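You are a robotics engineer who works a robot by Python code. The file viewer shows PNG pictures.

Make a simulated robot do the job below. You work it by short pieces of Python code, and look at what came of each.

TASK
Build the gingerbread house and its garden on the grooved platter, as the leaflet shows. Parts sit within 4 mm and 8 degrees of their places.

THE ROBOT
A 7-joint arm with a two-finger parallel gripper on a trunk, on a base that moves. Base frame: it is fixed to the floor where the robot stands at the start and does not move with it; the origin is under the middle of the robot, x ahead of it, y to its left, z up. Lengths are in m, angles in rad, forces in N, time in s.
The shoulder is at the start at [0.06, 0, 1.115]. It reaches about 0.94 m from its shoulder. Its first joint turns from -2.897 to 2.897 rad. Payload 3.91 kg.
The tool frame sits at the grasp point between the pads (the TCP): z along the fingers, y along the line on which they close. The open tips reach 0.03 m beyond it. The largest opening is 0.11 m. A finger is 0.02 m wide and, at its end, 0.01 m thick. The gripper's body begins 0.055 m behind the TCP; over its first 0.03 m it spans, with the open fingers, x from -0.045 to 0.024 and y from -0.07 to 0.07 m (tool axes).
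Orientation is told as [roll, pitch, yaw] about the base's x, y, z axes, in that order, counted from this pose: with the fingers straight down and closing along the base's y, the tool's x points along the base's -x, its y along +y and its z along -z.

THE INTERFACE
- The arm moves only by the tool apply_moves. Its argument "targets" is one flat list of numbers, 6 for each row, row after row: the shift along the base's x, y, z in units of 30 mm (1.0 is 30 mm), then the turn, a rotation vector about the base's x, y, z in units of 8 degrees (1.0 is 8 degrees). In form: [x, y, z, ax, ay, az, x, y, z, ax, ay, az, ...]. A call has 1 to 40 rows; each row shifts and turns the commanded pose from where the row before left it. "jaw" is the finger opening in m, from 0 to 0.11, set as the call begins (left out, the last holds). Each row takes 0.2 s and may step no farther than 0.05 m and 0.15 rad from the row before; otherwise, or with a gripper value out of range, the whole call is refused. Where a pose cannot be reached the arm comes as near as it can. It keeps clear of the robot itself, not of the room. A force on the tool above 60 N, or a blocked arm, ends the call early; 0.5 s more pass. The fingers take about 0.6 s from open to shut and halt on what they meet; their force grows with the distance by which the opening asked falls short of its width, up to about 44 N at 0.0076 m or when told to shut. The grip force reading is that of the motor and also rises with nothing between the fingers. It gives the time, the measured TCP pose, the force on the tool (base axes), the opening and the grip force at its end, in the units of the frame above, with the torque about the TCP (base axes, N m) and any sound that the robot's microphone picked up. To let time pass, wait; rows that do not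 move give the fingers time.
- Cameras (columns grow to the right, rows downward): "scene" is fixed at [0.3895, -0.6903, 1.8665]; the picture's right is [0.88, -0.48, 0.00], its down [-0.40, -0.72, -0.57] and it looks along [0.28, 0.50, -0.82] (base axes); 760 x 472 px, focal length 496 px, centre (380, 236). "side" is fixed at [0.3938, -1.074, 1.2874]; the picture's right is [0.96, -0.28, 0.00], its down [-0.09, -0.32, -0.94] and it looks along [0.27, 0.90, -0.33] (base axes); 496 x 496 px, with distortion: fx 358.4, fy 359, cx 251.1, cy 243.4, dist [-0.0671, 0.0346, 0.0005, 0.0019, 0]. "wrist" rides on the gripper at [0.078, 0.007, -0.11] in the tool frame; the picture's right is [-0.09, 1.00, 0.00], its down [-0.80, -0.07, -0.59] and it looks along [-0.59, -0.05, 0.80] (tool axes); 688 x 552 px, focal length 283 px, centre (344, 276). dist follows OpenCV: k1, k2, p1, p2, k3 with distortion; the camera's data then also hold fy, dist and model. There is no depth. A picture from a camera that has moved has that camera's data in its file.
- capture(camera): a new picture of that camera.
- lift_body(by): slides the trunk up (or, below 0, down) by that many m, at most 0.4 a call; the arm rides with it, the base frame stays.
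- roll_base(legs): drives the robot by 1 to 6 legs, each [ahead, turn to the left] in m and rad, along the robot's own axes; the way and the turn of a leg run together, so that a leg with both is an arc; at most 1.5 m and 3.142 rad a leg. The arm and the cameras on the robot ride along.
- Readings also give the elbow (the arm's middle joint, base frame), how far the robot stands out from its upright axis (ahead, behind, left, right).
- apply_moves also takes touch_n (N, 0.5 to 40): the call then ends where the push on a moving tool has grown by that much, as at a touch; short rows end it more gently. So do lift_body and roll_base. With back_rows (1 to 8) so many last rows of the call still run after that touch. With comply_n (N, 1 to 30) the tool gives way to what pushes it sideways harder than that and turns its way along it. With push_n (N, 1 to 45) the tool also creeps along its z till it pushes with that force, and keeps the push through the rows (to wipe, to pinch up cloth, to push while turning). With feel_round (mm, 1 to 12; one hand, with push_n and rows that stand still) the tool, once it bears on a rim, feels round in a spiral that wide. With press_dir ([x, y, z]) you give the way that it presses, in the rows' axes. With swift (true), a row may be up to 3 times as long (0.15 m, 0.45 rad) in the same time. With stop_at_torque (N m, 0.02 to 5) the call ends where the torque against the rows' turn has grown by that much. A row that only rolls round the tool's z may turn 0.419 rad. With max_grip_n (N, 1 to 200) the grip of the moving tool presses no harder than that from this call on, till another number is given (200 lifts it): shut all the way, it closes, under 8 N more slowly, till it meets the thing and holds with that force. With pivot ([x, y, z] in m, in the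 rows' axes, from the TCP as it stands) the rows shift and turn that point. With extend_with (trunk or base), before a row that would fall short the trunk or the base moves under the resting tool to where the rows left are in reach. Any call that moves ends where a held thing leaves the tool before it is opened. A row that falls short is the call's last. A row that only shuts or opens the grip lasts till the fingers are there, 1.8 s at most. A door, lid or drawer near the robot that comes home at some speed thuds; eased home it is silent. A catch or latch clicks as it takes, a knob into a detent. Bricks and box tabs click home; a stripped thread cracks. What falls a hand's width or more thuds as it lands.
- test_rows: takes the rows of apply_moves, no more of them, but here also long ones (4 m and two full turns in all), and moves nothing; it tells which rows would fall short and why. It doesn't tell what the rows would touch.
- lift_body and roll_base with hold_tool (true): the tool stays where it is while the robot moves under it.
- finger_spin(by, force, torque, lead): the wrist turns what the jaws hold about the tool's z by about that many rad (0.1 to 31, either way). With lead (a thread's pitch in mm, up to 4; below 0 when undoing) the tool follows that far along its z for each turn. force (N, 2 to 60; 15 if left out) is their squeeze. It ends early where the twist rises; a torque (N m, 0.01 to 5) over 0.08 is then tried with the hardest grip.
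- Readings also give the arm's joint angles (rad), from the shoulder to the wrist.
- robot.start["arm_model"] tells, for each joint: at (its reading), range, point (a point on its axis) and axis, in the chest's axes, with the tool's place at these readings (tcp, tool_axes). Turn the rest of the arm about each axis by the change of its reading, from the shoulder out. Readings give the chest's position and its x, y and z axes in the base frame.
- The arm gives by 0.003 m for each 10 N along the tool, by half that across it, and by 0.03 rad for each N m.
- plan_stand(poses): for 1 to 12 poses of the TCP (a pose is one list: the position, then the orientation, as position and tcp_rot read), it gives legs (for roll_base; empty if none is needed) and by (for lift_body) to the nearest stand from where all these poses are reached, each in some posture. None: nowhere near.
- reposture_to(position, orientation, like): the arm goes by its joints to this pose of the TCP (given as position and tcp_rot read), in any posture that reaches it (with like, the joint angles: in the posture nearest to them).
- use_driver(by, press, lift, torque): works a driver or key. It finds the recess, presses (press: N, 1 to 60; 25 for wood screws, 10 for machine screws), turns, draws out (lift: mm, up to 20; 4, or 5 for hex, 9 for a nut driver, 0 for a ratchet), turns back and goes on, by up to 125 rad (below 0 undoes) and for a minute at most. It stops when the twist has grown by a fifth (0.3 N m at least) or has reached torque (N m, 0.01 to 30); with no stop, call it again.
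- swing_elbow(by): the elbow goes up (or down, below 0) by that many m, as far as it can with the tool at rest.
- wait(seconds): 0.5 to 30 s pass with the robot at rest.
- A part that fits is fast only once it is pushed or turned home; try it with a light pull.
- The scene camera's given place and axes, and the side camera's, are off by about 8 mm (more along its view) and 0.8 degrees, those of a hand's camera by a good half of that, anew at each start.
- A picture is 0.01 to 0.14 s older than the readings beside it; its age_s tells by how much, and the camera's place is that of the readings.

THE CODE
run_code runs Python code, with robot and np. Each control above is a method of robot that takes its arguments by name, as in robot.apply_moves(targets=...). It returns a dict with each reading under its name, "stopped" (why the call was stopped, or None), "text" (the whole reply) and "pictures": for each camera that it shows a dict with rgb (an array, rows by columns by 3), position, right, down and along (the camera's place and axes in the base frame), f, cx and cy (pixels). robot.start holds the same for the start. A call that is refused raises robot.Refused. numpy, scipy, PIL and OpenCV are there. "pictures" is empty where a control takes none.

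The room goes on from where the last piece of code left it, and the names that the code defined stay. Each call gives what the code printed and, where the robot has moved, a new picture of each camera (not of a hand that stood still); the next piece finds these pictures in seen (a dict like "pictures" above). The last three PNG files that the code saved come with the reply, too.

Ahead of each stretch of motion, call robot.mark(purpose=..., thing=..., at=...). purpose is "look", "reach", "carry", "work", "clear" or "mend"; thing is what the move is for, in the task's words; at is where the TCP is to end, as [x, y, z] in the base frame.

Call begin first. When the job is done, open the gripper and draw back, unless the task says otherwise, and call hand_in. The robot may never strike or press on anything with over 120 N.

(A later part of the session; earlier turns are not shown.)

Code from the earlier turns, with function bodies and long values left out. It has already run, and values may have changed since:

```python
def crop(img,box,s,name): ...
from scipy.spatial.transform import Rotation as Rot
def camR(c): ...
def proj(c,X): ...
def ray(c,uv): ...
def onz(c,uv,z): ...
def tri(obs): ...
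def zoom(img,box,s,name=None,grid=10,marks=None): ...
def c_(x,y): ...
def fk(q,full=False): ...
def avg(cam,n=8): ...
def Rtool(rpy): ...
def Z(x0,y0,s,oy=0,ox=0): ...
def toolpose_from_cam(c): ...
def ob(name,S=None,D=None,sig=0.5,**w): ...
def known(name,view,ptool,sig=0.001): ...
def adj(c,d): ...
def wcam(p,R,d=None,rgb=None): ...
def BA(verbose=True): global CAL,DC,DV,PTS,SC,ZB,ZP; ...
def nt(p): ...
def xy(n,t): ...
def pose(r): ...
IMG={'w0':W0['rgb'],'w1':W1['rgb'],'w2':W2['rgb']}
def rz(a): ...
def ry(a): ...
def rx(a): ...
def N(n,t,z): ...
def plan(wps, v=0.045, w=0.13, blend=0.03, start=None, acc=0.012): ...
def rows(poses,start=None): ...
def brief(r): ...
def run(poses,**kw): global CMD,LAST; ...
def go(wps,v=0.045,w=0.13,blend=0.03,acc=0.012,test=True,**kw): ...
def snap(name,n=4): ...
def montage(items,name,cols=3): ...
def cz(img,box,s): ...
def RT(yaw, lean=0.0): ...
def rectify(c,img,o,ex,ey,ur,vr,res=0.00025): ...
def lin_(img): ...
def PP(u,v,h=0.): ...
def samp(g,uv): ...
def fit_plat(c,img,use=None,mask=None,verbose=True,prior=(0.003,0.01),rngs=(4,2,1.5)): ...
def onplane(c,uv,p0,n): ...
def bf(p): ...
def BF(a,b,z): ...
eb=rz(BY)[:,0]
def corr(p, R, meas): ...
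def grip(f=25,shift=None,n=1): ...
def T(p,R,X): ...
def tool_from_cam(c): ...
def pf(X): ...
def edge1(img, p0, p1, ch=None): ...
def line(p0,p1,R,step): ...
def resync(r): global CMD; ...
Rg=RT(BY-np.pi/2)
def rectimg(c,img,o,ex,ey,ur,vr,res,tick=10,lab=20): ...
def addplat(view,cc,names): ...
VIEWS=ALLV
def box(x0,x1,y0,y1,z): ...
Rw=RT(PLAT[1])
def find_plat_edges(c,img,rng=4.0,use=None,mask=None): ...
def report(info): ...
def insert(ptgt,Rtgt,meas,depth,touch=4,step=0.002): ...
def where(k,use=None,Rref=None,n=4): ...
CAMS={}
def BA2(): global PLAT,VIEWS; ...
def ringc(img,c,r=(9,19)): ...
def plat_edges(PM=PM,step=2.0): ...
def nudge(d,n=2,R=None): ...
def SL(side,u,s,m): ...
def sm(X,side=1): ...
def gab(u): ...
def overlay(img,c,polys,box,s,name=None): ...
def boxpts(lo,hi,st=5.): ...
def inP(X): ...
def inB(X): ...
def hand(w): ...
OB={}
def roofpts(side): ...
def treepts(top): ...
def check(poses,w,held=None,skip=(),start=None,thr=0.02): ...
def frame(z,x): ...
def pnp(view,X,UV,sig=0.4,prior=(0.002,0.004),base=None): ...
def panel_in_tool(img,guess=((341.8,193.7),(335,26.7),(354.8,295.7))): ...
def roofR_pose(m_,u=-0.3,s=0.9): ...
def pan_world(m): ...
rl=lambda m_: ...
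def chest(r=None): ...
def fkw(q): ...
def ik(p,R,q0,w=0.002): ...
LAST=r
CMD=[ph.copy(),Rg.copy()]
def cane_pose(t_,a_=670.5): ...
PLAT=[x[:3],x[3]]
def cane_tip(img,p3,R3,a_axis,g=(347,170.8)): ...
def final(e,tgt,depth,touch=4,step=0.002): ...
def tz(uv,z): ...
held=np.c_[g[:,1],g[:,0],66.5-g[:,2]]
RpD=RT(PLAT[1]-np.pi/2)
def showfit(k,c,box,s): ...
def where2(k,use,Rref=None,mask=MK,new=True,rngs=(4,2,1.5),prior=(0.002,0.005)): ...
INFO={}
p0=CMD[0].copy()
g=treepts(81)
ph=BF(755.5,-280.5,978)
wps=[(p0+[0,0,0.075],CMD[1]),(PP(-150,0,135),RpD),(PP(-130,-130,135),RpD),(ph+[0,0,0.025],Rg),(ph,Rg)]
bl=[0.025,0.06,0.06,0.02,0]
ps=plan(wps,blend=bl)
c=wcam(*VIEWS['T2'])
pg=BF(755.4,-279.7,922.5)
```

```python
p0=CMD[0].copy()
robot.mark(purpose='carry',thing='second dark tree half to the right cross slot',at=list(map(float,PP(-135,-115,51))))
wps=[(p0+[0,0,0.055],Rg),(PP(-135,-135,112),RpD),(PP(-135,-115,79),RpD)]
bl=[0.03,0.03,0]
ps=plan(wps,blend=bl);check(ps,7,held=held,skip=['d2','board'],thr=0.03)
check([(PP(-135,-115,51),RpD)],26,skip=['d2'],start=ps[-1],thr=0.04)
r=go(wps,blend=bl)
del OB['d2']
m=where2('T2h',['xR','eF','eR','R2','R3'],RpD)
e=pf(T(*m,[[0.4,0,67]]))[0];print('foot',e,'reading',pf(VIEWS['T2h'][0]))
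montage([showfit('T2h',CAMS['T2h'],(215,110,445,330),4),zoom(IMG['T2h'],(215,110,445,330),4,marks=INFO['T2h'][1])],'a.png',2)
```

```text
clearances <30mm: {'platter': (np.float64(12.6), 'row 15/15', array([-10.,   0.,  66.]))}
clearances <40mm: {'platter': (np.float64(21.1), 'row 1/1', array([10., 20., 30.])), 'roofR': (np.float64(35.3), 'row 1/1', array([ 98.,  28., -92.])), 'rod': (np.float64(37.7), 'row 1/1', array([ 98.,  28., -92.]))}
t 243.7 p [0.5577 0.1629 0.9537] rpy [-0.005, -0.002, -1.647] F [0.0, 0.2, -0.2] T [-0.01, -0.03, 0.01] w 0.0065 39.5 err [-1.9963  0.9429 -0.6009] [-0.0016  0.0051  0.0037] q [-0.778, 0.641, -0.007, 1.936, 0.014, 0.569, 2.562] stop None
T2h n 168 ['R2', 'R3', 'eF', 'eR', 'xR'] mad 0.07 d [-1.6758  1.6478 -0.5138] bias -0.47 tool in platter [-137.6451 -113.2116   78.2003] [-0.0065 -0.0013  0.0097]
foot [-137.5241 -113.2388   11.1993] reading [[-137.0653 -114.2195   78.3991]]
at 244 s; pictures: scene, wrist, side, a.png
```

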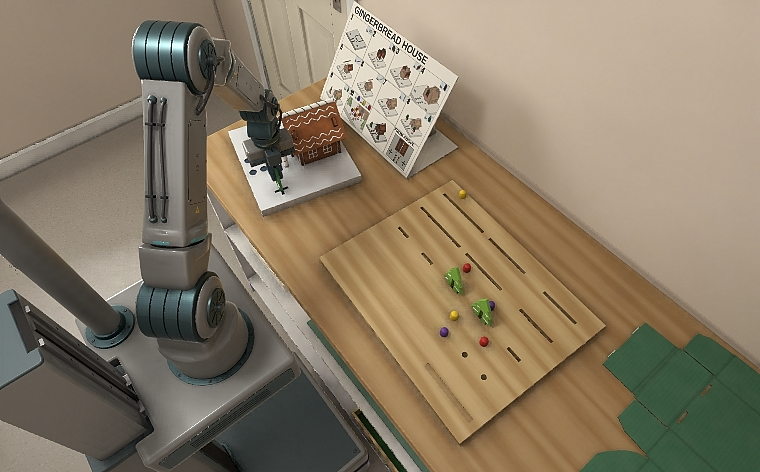

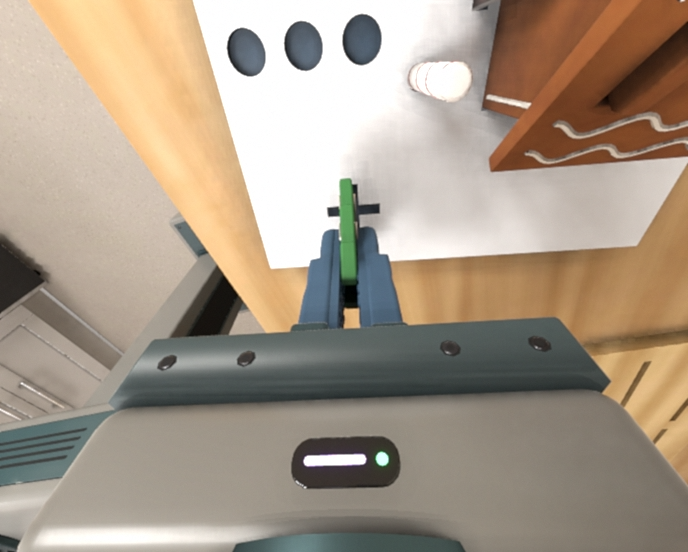

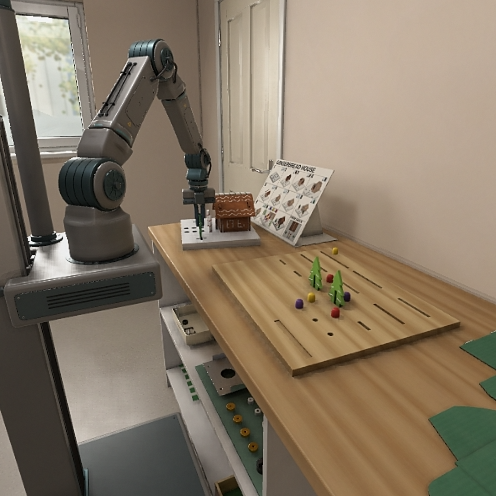

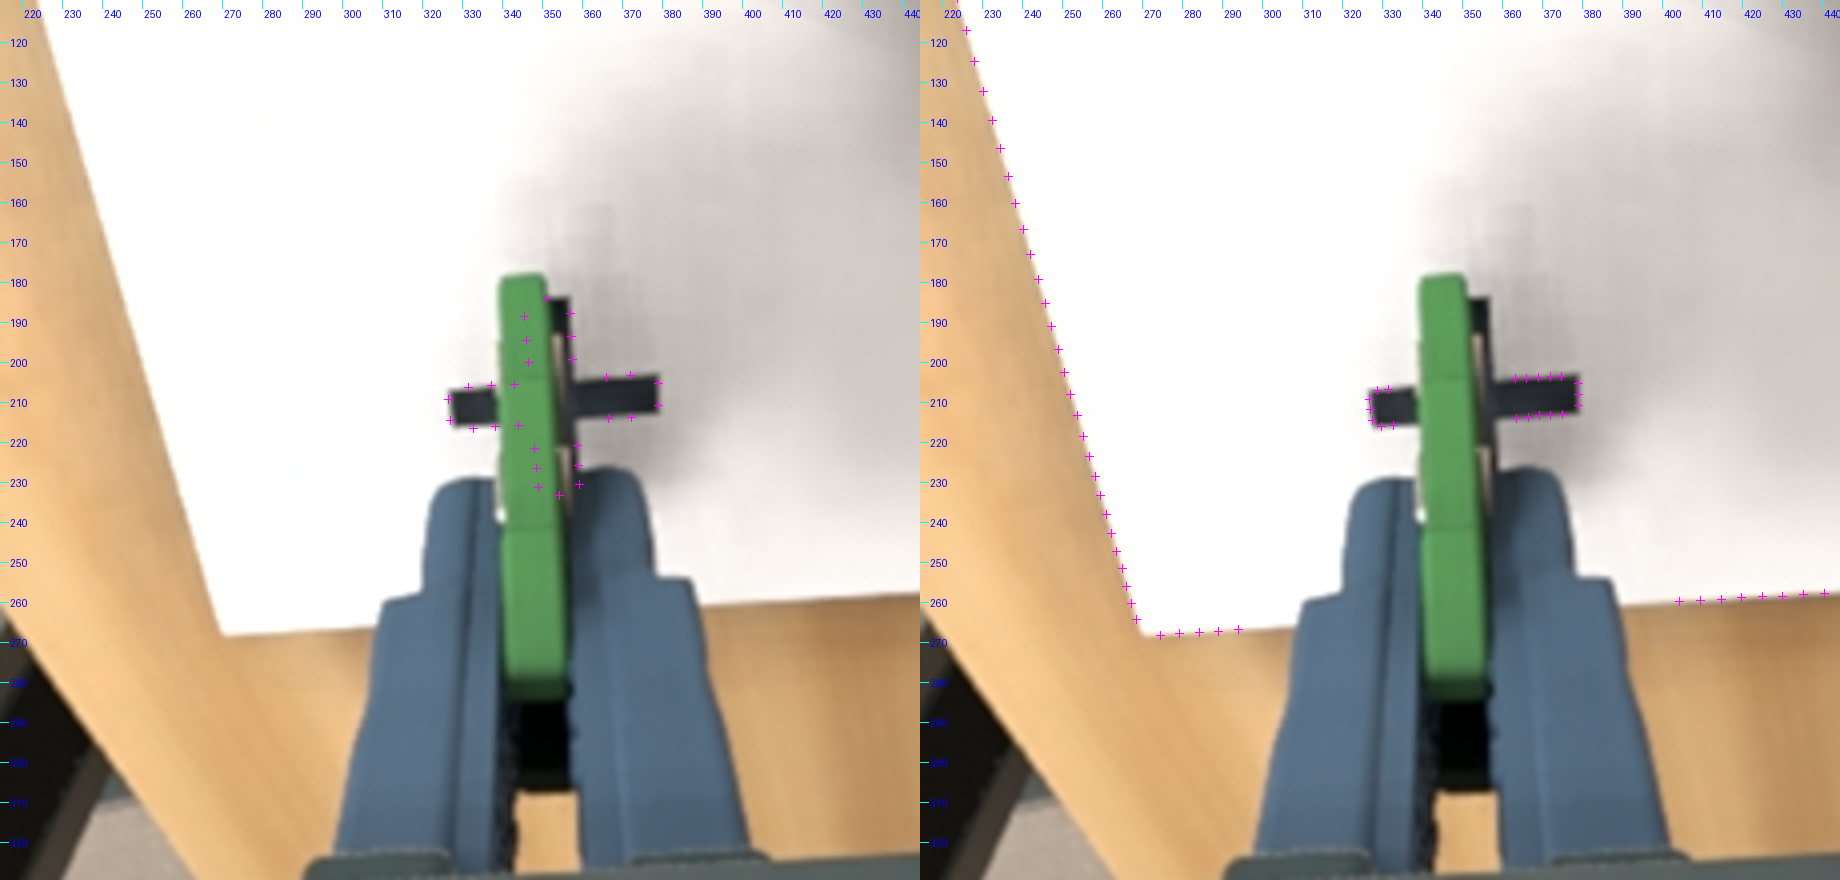

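```python
r=nudge([2.2,-1.6,-8],3)
m=where2('T2i',['xR','eF','eR','R2','R3'],RpD)
e=pf(T(*m,[[0.4,0,67]]))[0];print('foot',e,'reading',pf(VIEWS['T2i'][0]))
zoom(IMG['T2i'],(300,165,395,310),6,'a.png',marks=INFO['T2i'][1])
```

```text
t 244.6 p [0.5587 0.1598 0.9466] rpy [-0.005, -0.002, -1.647] F [-0.1, -0.6, -0.7] T [0.01, 0.03, -0.01] w 0.0065 38.8 err [-3.0615 -0.3865  0.2991] [-0.0016  0.0051  0.0037] q [-0.771, 0.654, -0.007, 1.941, 0.016, 0.55, 2.552] stop None
T2i n 157 ['R2', 'R3', 'eF', 'eR', 'xR'] mad 0.06 d [-0.4179  0.9148 -1.1907] bias -0.47 tool in platter [-135.2425 -116.7955   70.3877] [-0.0059 -0.0002  0.0094]
foot [-135.199  -116.7888    3.3865] reading [[-135.8209 -117.2298   71.2991]]
at 245 s; pictures: scene, wrist, side, a.png
```

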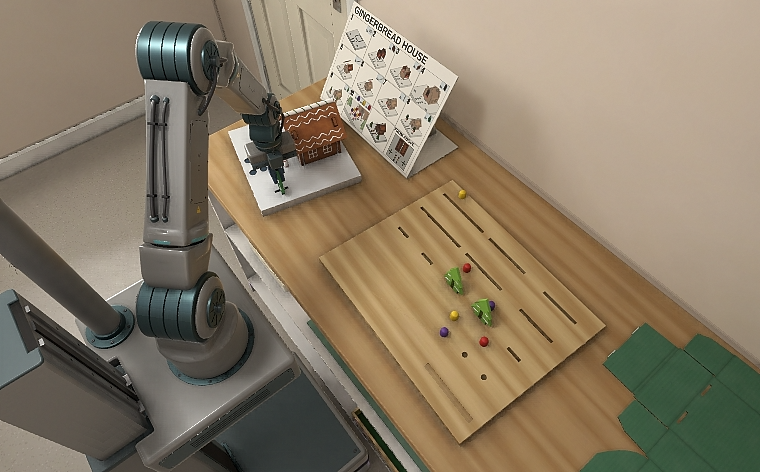

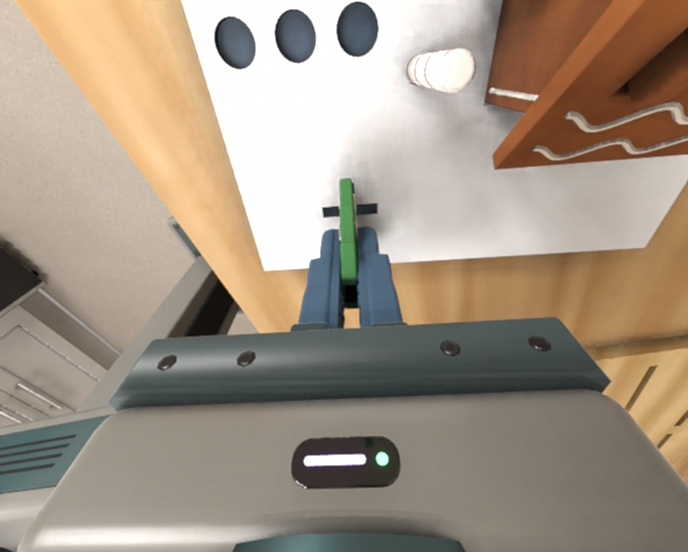

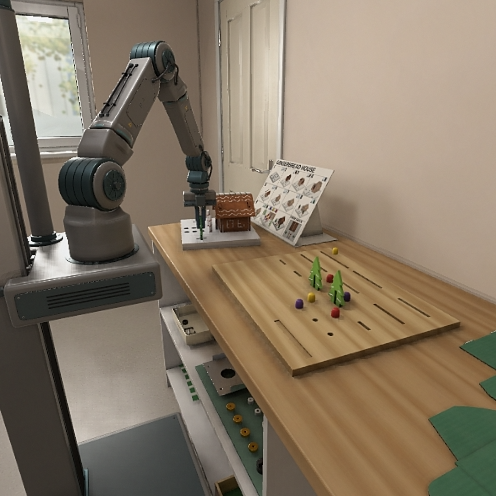

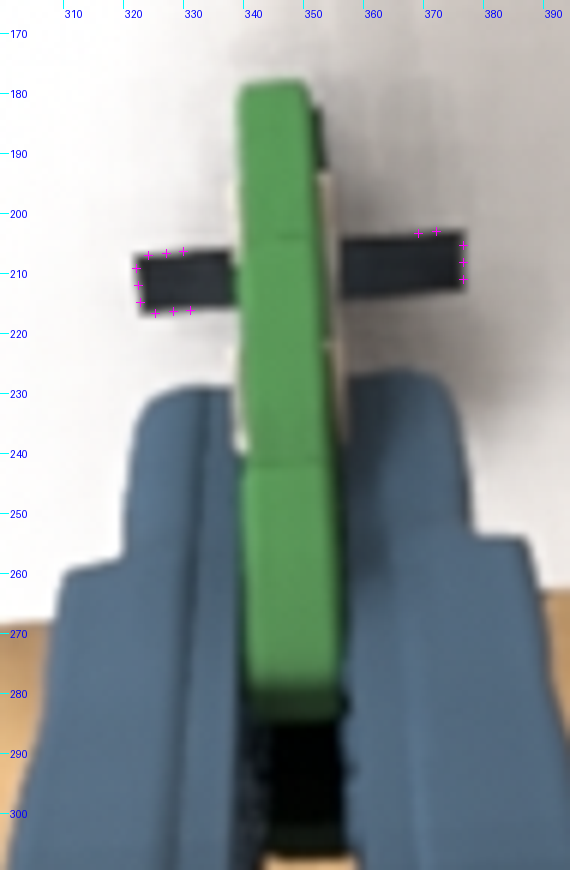

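```python
r=nudge([0.1,1.3,-1.5],2)
m=where2('T2j',['xR','eF','eR','R2','R3'],RpD)
e=pf(T(*m,[[0.4,0,67]]))[0];print('foot',e,'reading',pf(VIEWS['T2j'][0]))
if abs(e[0]+135)<0.7 and abs(e[1]+114.9)<0.9:
    r=final(e,(e[0]*0.5-135*0.5,e[1]*0.5-114.9*0.5),0.020,touch=4);print(pf(pose(r)[0]))
snap('T2k');zoom(IMG['T2k'],(300,165,395,310),6,'a.png')
```

```text
t 245.5 p [0.5602 0.1616 0.946 ] rpy [-0.005, -0.002, -1.647] F [0.2, 0.4, -0.9] T [-0.02, 0.03, -0.01] w 0.0065 39.5 err [-1.765   0.1257  1.1991] [-0.0016  0.0051  0.0037] q [-0.77, 0.66, -0.009, 1.932, 0.016, 0.553, 2.55] stop None
T2j n 158 ['R2', 'R3', 'eF', 'eR', 'xR'] mad 0.06 d [ 0.2795  1.0362 -0.7398] bias -0.45 tool in platter [-133.1282 -114.6546   70.1983] [-0.0055 -0.0006  0.0098]
foot [-133.0593 -114.6157    3.1972] reading [[-134.4694 -115.3157   70.6991]]
at 245 s; pictures: scene, wrist, side, a.png
```

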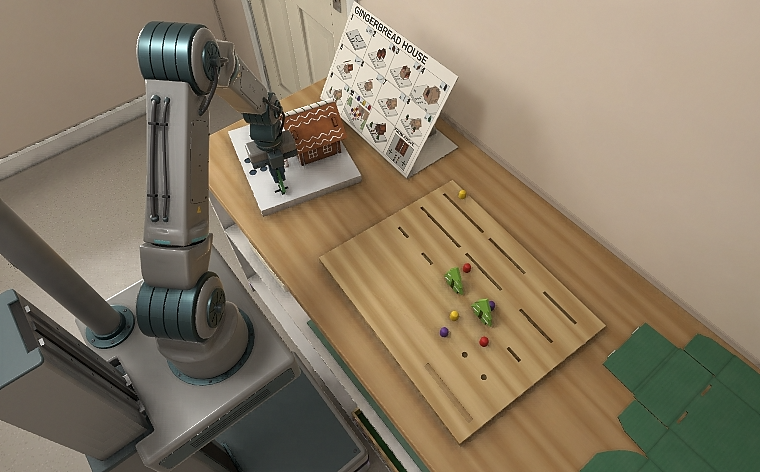

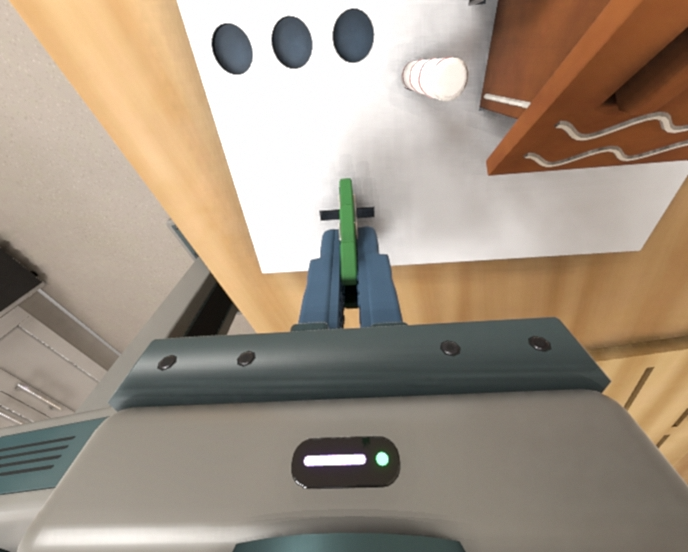

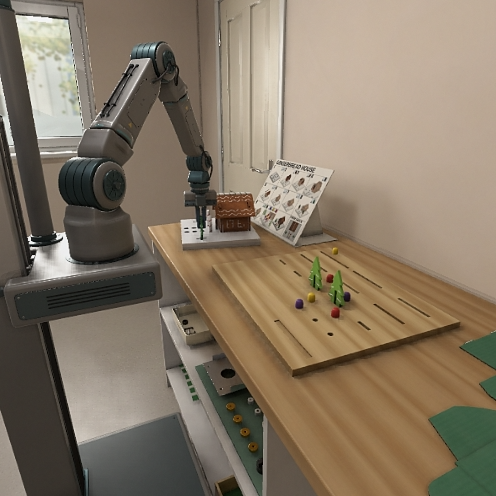

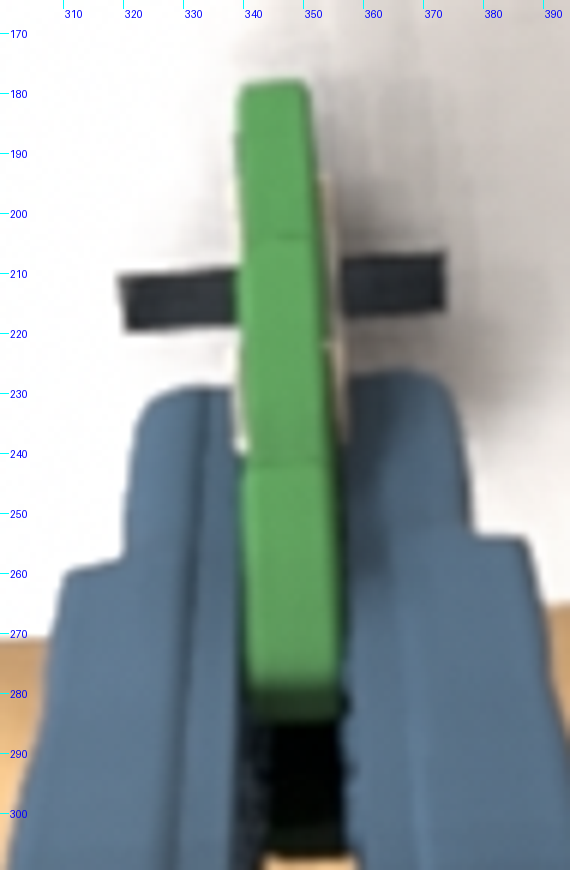

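```python
r=final(e,(-134.4,-114.9),0.022,touch=4);print(pf(pose(r)[0]))
m=where2('T2k',['xR','eF','eR','R2','R3'],RpD)
e=pf(T(*m,[[0.4,0,67]]))[0];print('foot',e)
zoom(IMG['T2k'],(300,165,395,310),6,'a.png')
```

```text
t 246.7 p [0.5593 0.1606 0.9432] rpy [-0.004, -0.002, -1.647] F [1.0, -0.9, 1.7] T [-0.02, 0.01, 0.02] w 0.0065 38.7 err [0. 0. 0.] [0. 0. 0.] q [-0.773, 0.66, -0.01, 1.939, 0.016, 0.546, 2.552] stop stopped in row 4: the force on the tool changed by as much as was asked; the commanded pose now lies on the row's line, as far along as the tool got
   ["stopped in row 4: the force on the tool changed by as much as was asked; the commanded pose now lies on the row's line, as far along as the tool got"]
[[-135.2867 -116.3844   67.8991]]
T2k n 160 ['R2', 'R3', 'eF', 'eR', 'xR'] mad 0.08 d [-0.717  0.987  0.044] bias -0.48 tool in platter [-134.99   -115.926    68.2404] [-0.0062 -0.0011  0.0098]
foot [-134.8879 -115.9326    1.2393]
at 247 s; pictures: scene, wrist, side, a.png
```

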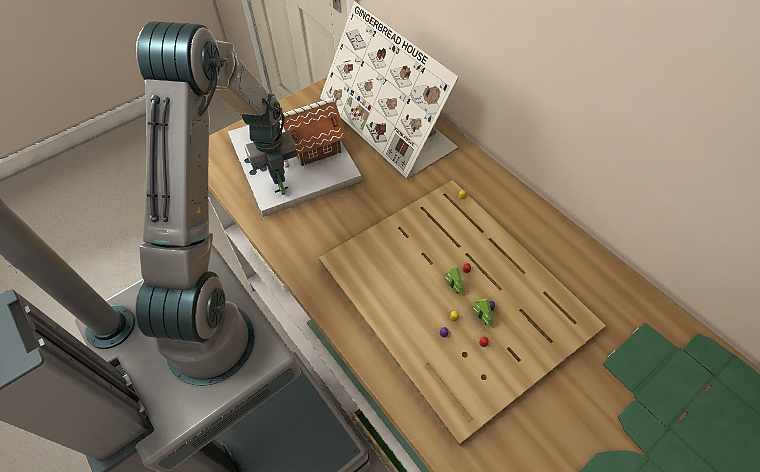

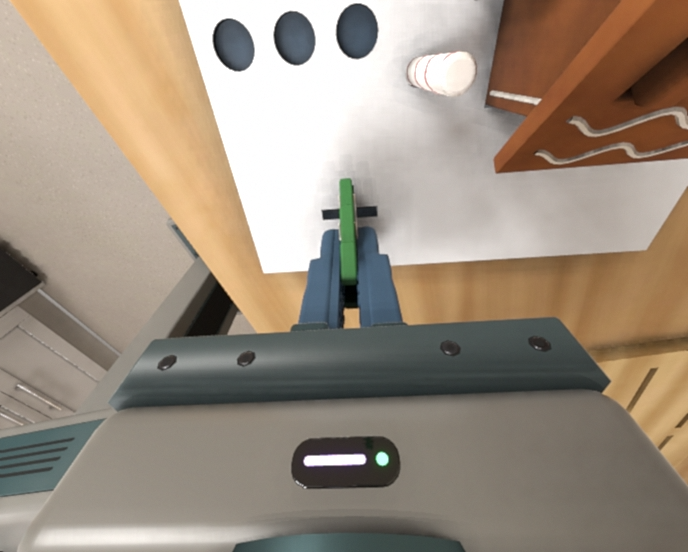

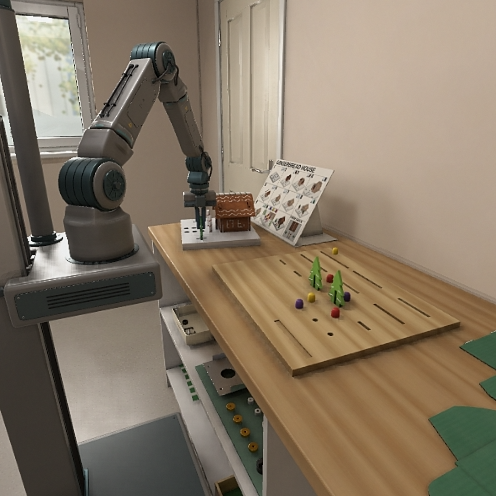

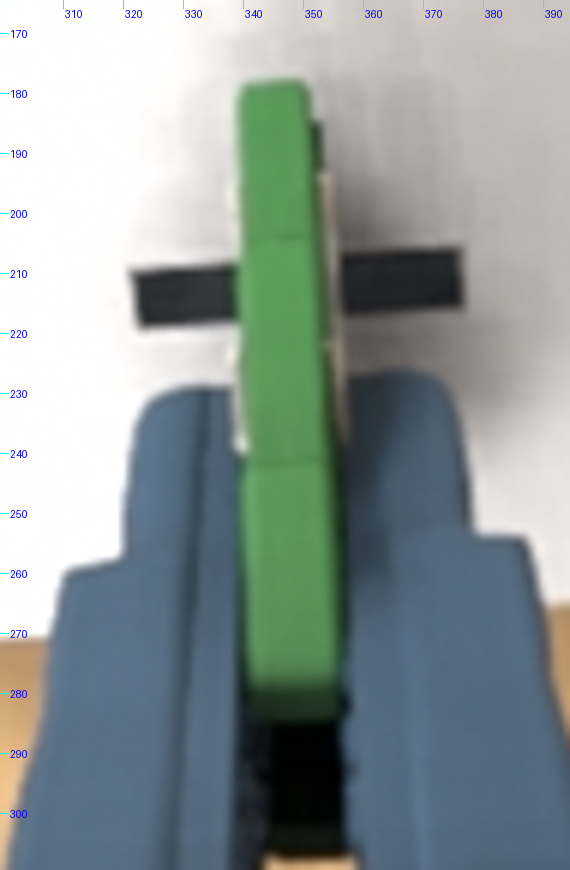

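```python
d=rz(PLAT[1])@np.array([0,1.2,0.3])/1000;p1=CMD[0]+d
r=run([(p1,CMD[1])]*2+line(p1,p1-[0,0,0.0195],CMD[1],0.002),touch_n=4);print(pf(pose(r)[0]))
m=where2('T2l',['xR','eF','eR','R2','R3'],RpD)
e=pf(T(*m,[[0.4,0,67]]))[0];print('foot',e)
zoom(IMG['T2l'],(300,165,395,310),6,'a.png')
```

```text
t 249.8 p [0.5598 0.1632 0.9284] rpy [-0.005, -0.002, -1.647] F [-0.4, -0.2, 1.2] T [-0.01, 0.03, 0.0] w 0.0065 38.7 err [0. 0. 0.] [0. 0. 0.] q [-0.777, 0.696, -0.012, 1.932, 0.023, 0.517, 2.548] stop stopped in row 12: the force on the tool changed by as much as was asked; the commanded pose now lies on the row's line, as far along as the tool got
   ["stopped in row 12: the force on the tool changed by as much as was asked; the commanded pose now lies on the row's line, as far along as the tool got"]
[[-134.9959 -113.7528   53.0991]]
T2l n 145 ['R2', 'R3', 'eF', 'eR'] mad 0.08 d [-0.7562 -0.0836 -1.0545] bias -0.52 tool in platter [-134.6397 -114.272    52.2714] [-0.0053 -0.0004  0.0096]
foot [-134.5844 -114.2221  -14.7297]
at 250 s; pictures: scene, wrist, side, a.png
```

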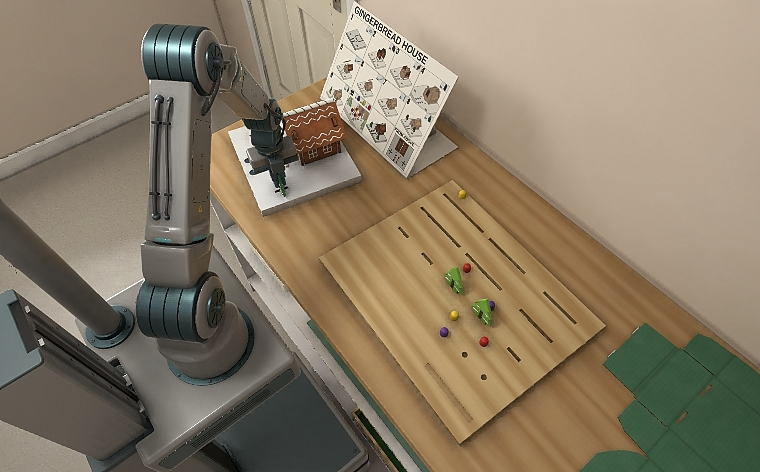

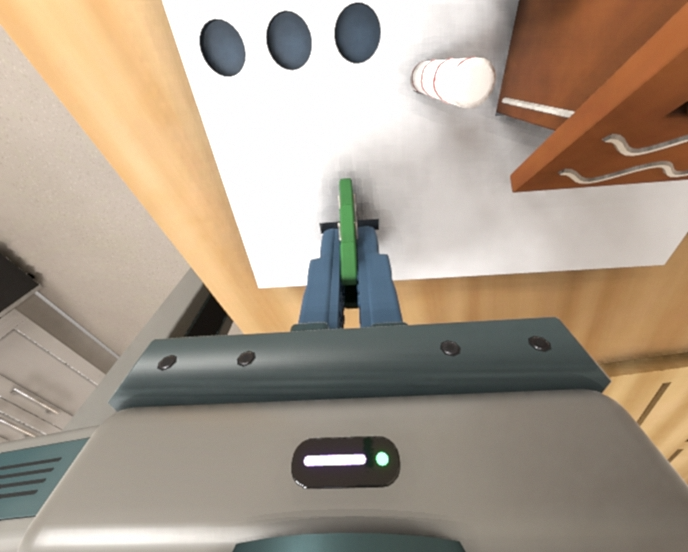

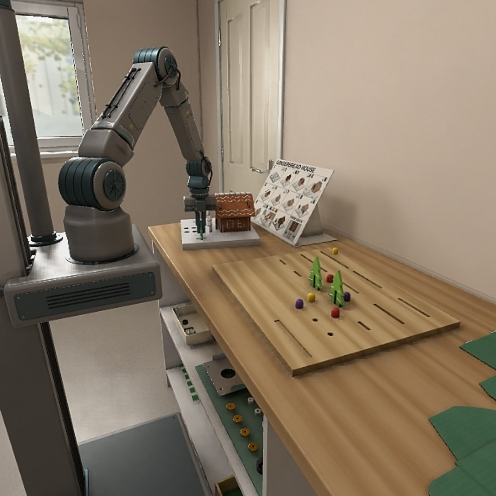

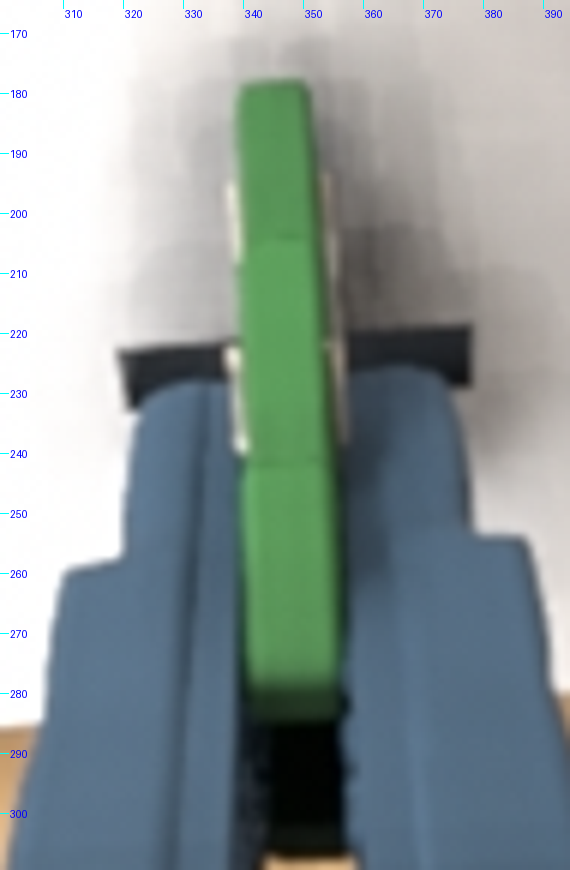

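```python
p0=CMD[0].copy()
robot.mark(purpose='clear',thing='second dark tree half',at=list(map(float,p0+[0,0,0.06])))
r=run([(CMD[0],CMD[1])]*2,jaw=0.026)
snap('T2m')
g=treepts(81);OB['dR']=inP(np.c_[g[:,0]-135,g[:,1]-114.5,g[:,2]-15.7])
ph=BF(755.5,-358.8,985)
robot.mark(purpose='reach',thing='first light tree half',at=list(map(float,BF(755.5,-358.8,927))))
wps=[(p0+[0,0,0.075],CMD[1]),(ph+[0,0,0.02],Rg),(ph,Rg)]
bl=[0.025,0.02,0]
ps=plan(wps,blend=bl);print(len(ps));check(ps,26,thr=0.025)
r=go(wps,blend=bl)
snap('L1');c=wcam(*VIEWS['L1']);print(bf(VIEWS['L1'][0]))
montage([zoom(IMG['T2m'],(310,135,390,335),6),zoom(IMG['L1'],(310,135,390,335),6)],'a.png',2)
```

```text
t 250.5 p [0.5598 0.1634 0.9283] rpy [-0.005, -0.002, -1.647] F [-0.3, 0.2, -0.4] T [0.0, 0.02, 0.02] w 0.0258 0.1 err [ 0.   0.2 -0.1] [0. 0. 0.] q [-0.777, 0.698, -0.012, 1.93, 0.023, 0.517, 2.548] stop None
   ['mean force: [0.43, 0.03, 0.24]']
17
clearances <25mm: {'l1': (np.float64(12.7), 'row 17/17', array([-10.,  13.,  30.])), 'dR': (np.float64(9.8), 'row 2/17', array([10., 13., 30.]))}
t 254.3 p [ 0.7839 -0.2852  0.9833] rpy [0.01, 0.002, -1.472] F [0.4, 0.1, -0.4] T [-0.03, -0.03, 0.0] w 0.0258 0.1 err [-3.3639 -2.8292 -1.7   ] [ 0.003  -0.0098 -0.0002] q [0.274, 0.649, -0.012, 1.792, 0.017, 0.693, 1.332] stop None
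[ 751.8729 -361.2829  983.3   ]
at 254 s; pictures: scene, wrist, side, a.png
```

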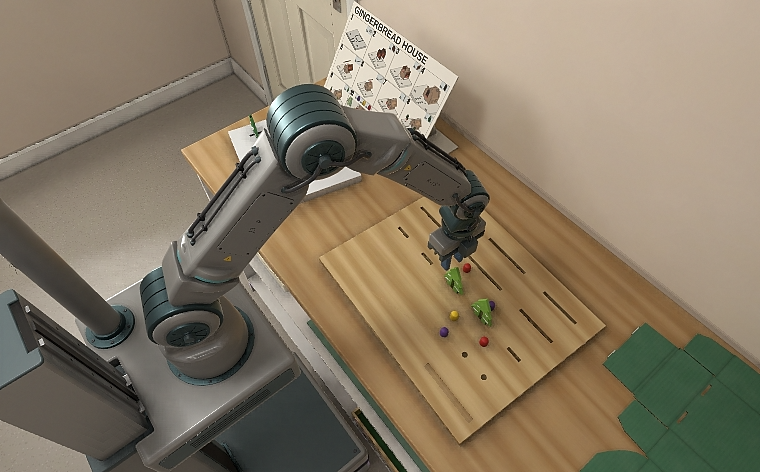

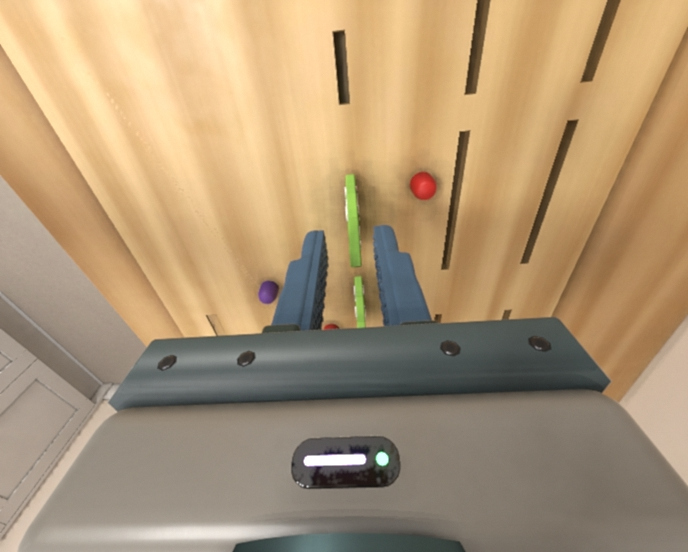

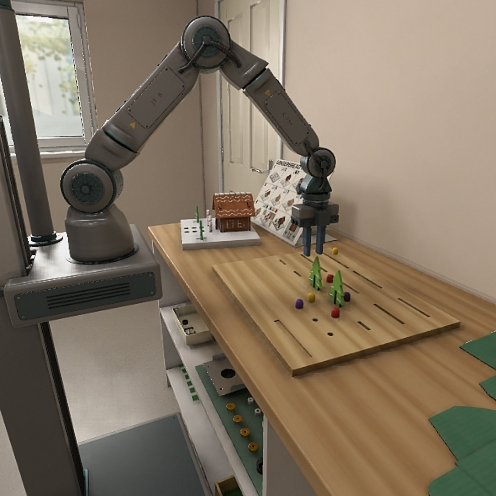

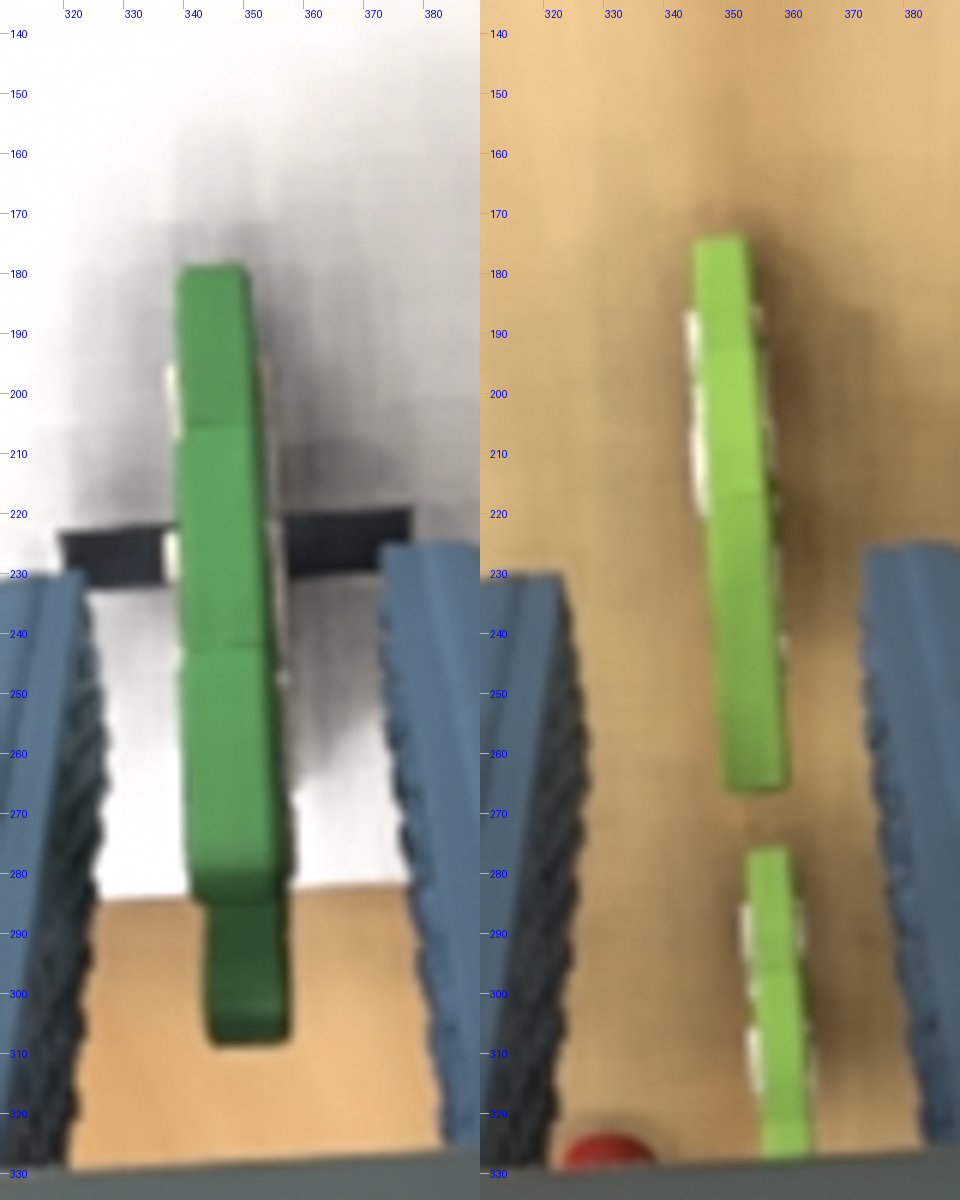

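```python
for nm_,uv,z in [('crown',(349.2,173.5),.872),('crown',(349.2,173.5),.877),('tier1',(350.5,193),.8925),('tier2',(352,217),.9145),('apex',(355.3,266.3),.952),('l2 crown',(357.3,275.6),.872)]:
    print(nm_,bf(onz(c,uv,z)))
# the same features on the dark half, in tool frame, from two heights
c1=wcam(*VIEWS['T2']);c2=wcam(*VIEWS['T2c'])
for nm_,u1,u2 in [('crown',(343.2,151.4),(345,177.8)),('tier1',(344,169.3),(346,204.3)),('tier2',(344.8,193.6),(347,242)),('near out',(345.3,218.6),(348.4,279))]:
    X,e_=tri([(c1,u1),(c2,u2)]);print(nm_,bf(X),e_)
c1=wcam(*VIEWS['T1']);c2=wcam(*VIEWS['T1c'])
for nm_,u1,u2 in [('crown',(344.3,151.7),(345,177.6)),('tier1',(345,169.5),(346,204.1)),('near out',(347,219),(348.6,279.3))]:
    X,e_=tri([(c1,u1),(c2,u2)]);print(nm_,bf(X),e_)
# tier positions seen from T1 on d2 and from T2 on d2
c1=wcam(*VIEWS['T1']);c2=wcam(*VIEWS['T2'])
for nm_,u1,u2 in [('crown',(354.3,264),(343.2,151.4)),('tier1',(355,285),(344,169.3)),('tier2',(356.3,310),(344.8,193.6))]:
    X,e_=tri([(c1,u1),(c2,u2)]);print('d2',nm_,bf(X),e_)
c1=wcam(*VIEWS['T2']);c2=wcam(*VIEWS['L1'])
for nm_,u1,u2 in [('crown',(352.2,263.2),(349.2,173.5)),('tier1',(353,284.2),(350.5,193)),('tier2',(354.3,309.3),(352,217))]:
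    X,e_=tri([(c1,u1),(c2,u2)]);print('l1',nm_,bf(X),e_)
```

```text
crown [ 754.3295 -346.982   872.    ]
crown [ 754.3693 -345.5023  877.    ]
tier1 [ 754.3394 -354.7296  892.5   ]
tier2 [ 754.2797 -363.3039  914.5   ]
apex [ 754.3072 -378.0374  952.    ]
l2 crown [ 754.4966 -443.9542  872.    ]
crown [ 756.0723 -247.0353  887.1312] [0.0006, 0.0006]
tier1 [ 756.1372 -253.1112  906.6607] [0.0006, 0.0006]
tier2 [ 756.0269 -260.3809  928.9851] [0.0007, 0.0007]
near out [ 755.654  -269.9444  941.8149] [0.0006, 0.0006]
crown [ 755.4988 -156.5657  869.4945] [0.0001, 0.0001]
tier1 [ 755.6537 -162.0597  894.4251] [0.0002, 0.0002]
near out [ 755.5229 -178.1655  936.1922] [0.0002, 0.0002]
d2 crown [ 756.0021 -249.0551  878.1896] [0.0004, 0.0004]
d2 tier1 [ 755.942  -254.6345  901.3301] [0.0006, 0.0006]
d2 tier2 [ 755.8734 -262.4817  923.3552] [0.0006, 0.0006]
l1 crown [ 755.0788 -346.9723  872.1907] [0.0007, 0.0007]
l1 tier1 [ 754.9978 -354.1203  894.2871] [0.0006, 0.0006]
l1 tier2 [ 755.0156 -361.8628  917.7478] [0.0007, 0.0007]
at 254 s; pictures: none, as the robot has not moved
```

```python
p_,R_=pose(LAST)
CMD=[CMD[0]+0.85*(p_-CMD[0]),Rot.from_rotvec(0.8*Rot.from_matrix(R_@CMD[1].T).as_rotvec()).as_matrix()@CMD[1]]
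pg=BF(754.8,-360.5,927)
check(plan([(pg,Rg)]),26,skip=['l1'])
r=go([(pg,Rg)],v=0.02,acc=0.008)
snap('L1b');print(bf(VIEWS['L1b'][0]))
zoom(IMG['L1b'],(310,180,390,335),6,'a.png')
```

```text
clearances <20mm: {}
t 255.9 p [ 0.788  -0.2822  0.9268] rpy [-0.002, 0.001, -1.473] F [-0.1, -0.3, 0.1] T [0.01, -0.01, 0.0] w 0.0258 0.0 err [ 1.2646  1.9316 -0.2   ] [ 0.0008  0.0021 -0.0012] q [0.265, 0.768, -0.019, 1.775, 0.024, 0.6, 1.332] stop None
[ 756.2494 -358.7028  926.8   ]
at 256 s; pictures: scene, wrist, side, a.png
```

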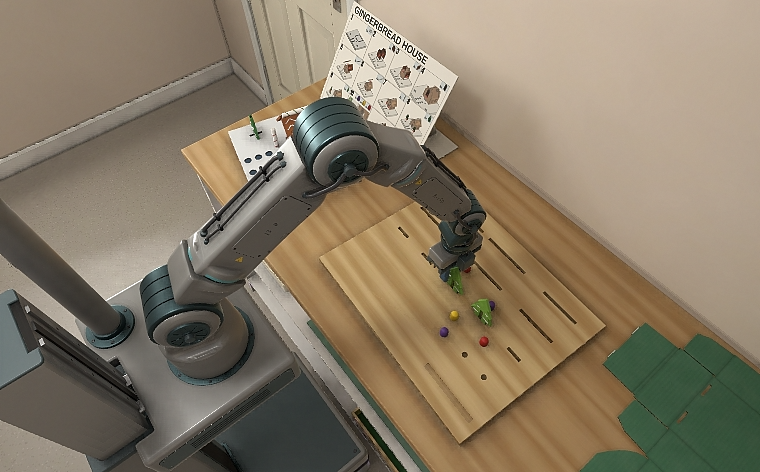

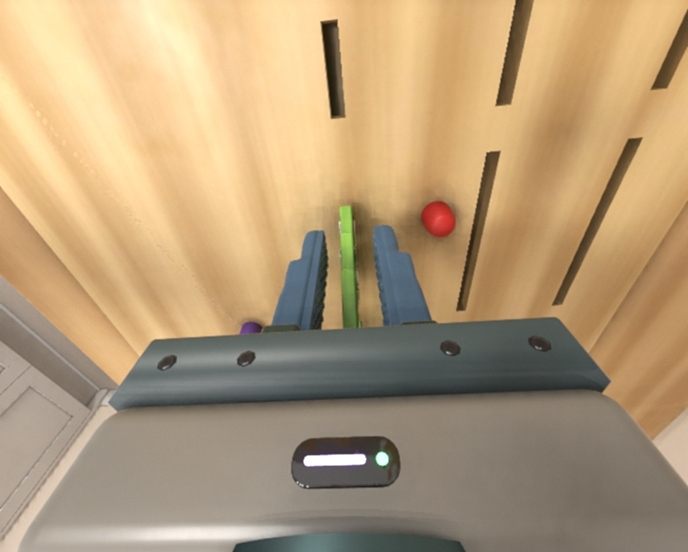

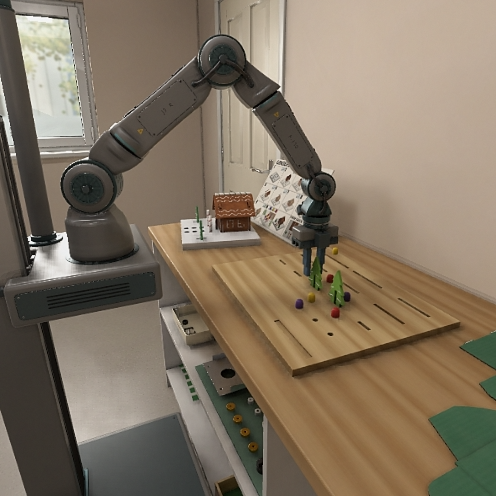

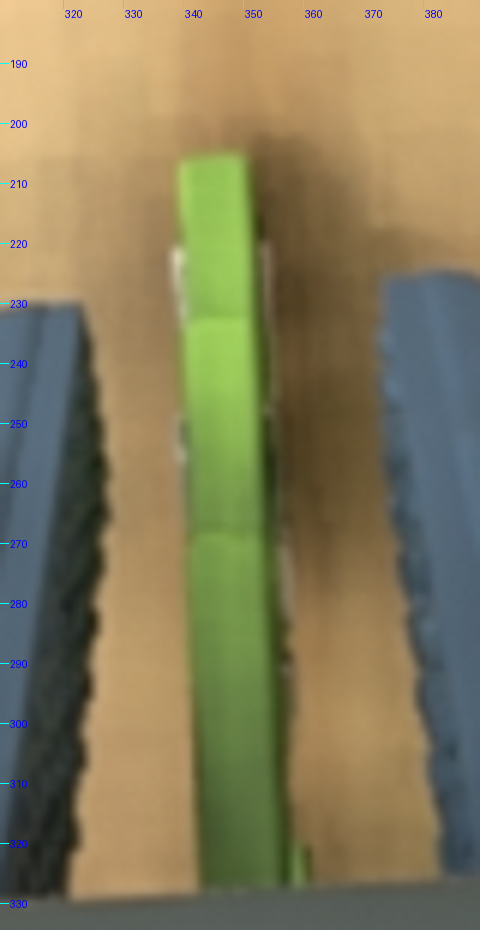

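```python
print(tz((344.8,205.2),54.8),tz((345.5,232.3),32.5),tz((346.3,268.3),9.5))
print('dark ref',tz((345,177.6),50.6),tz((346,204.1),28.3),tz((347,242),5.3))
r=grip(25,shift=-eb*0.0008)
snap('L1c');print(bf(VIEWS['L1c'][0]))
zoom(IMG['L1c'],(310,180,390,335),6,'a.png')
```

```text
[12.368  -1.7866 54.8   ] [ 5.7323 -1.8258 32.5   ] [-2.6495 -2.03    9.5   ]
dark ref [30.1598 -0.0772 50.6   ] [23.8092  0.0162 28.3   ] [14.9542 -0.1996  5.3   ]
t 257.1 p [ 0.7868 -0.2819  0.9268] rpy [-0.002, 0.001, -1.473] F [0.4, 0.6, 0.9] T [0.02, 0.01, 0.01] w 0.0062 40.1 err [ 0.8607  2.3107 -0.2   ] [ 0.0008  0.0021 -0.0012] q [0.265, 0.764, -0.019, 1.78, 0.024, 0.597, 1.33] stop None
[ 755.0849 -358.2857  926.8   ]
at 257 s; pictures: scene, wrist, side, a.png
```

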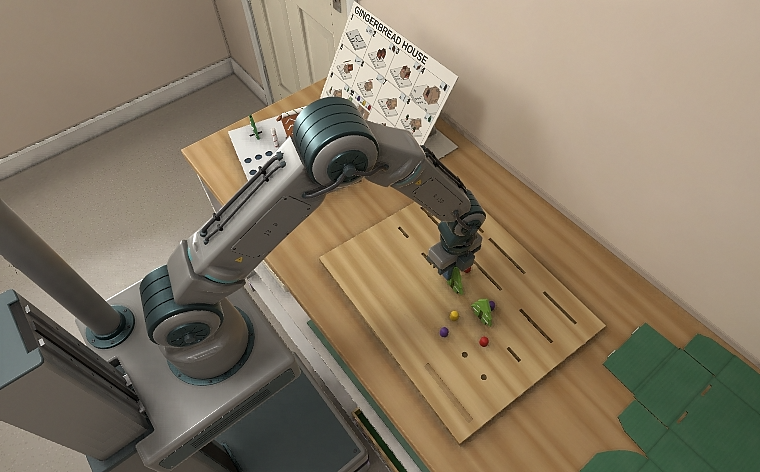

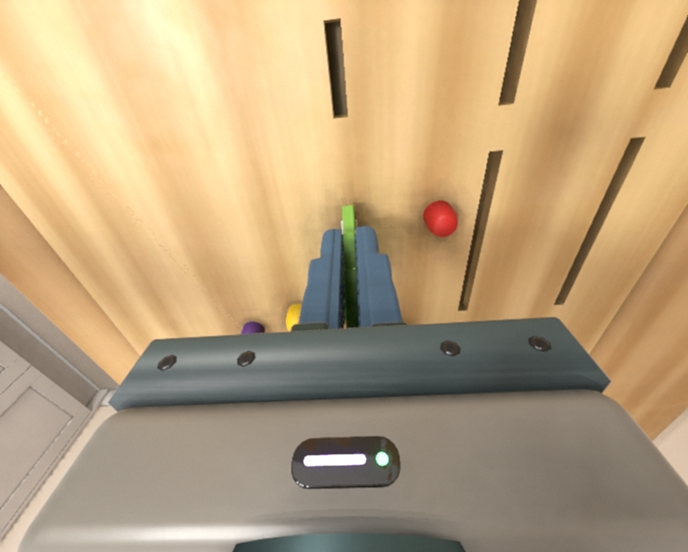

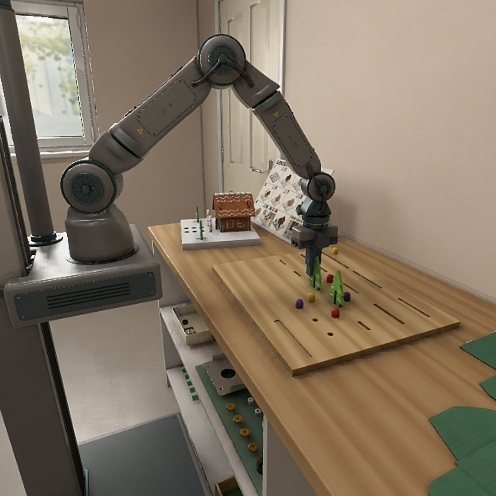

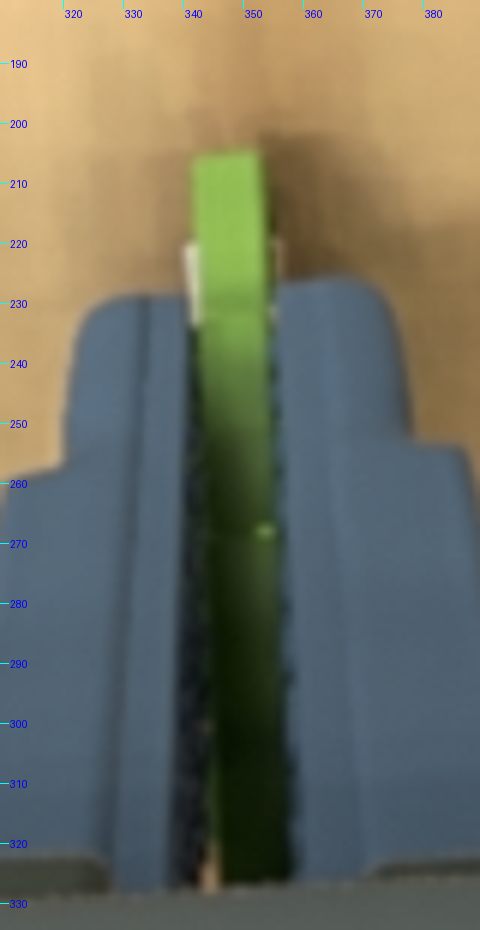

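```python
print(tz((347.3,204.7),54.8))
OX=-17.6;ZBt=71.3
g=treepts(96);heldL=np.c_[g[:,1]+OX,g[:,0],ZBt-g[:,2]]
p0=CMD[0].copy()
robot.mark(purpose='carry',thing='first light tree half onto the left dark half',at=list(map(float,PP(-135+OX,115,55.5))))
Rm=RT(PLAT[1]-0.55)
wps=[(p0+[0,0,0.06],Rg),(PP(-165,-150,168),Rm),(PP(-135+OX,100,168),Rw),(PP(-135+OX,115,146),Rw)]
bl=[0.03,0.08,0.02,0]
ps=plan(wps,blend=bl);print(len(ps));check(ps,7,held=heldL,skip=['l1','board'],thr=0.03)
print(robot.test_rows(targets=rows(ps))['text'])
check([(PP(-135+OX,115,55.5),Rw)],26,skip=['l1'],start=ps[-1],thr=0.04)
```

```text
[12.5549 -0.2504 54.8   ]
22
clearances <30mm: {'dL': (np.float64(9.6), 'row 22/22', array([-22.,  -3.,  71.]))}
every row is in reach
clearances <40mm: {'platter': (np.float64(25.6), 'row 1/1', array([-2., 20., 30.])), 'dL': (np.float64(3.8), 'row 1/1', array([-11.,  13.,  10.]))}
at 257 s; pictures: scene, wrist, side
```

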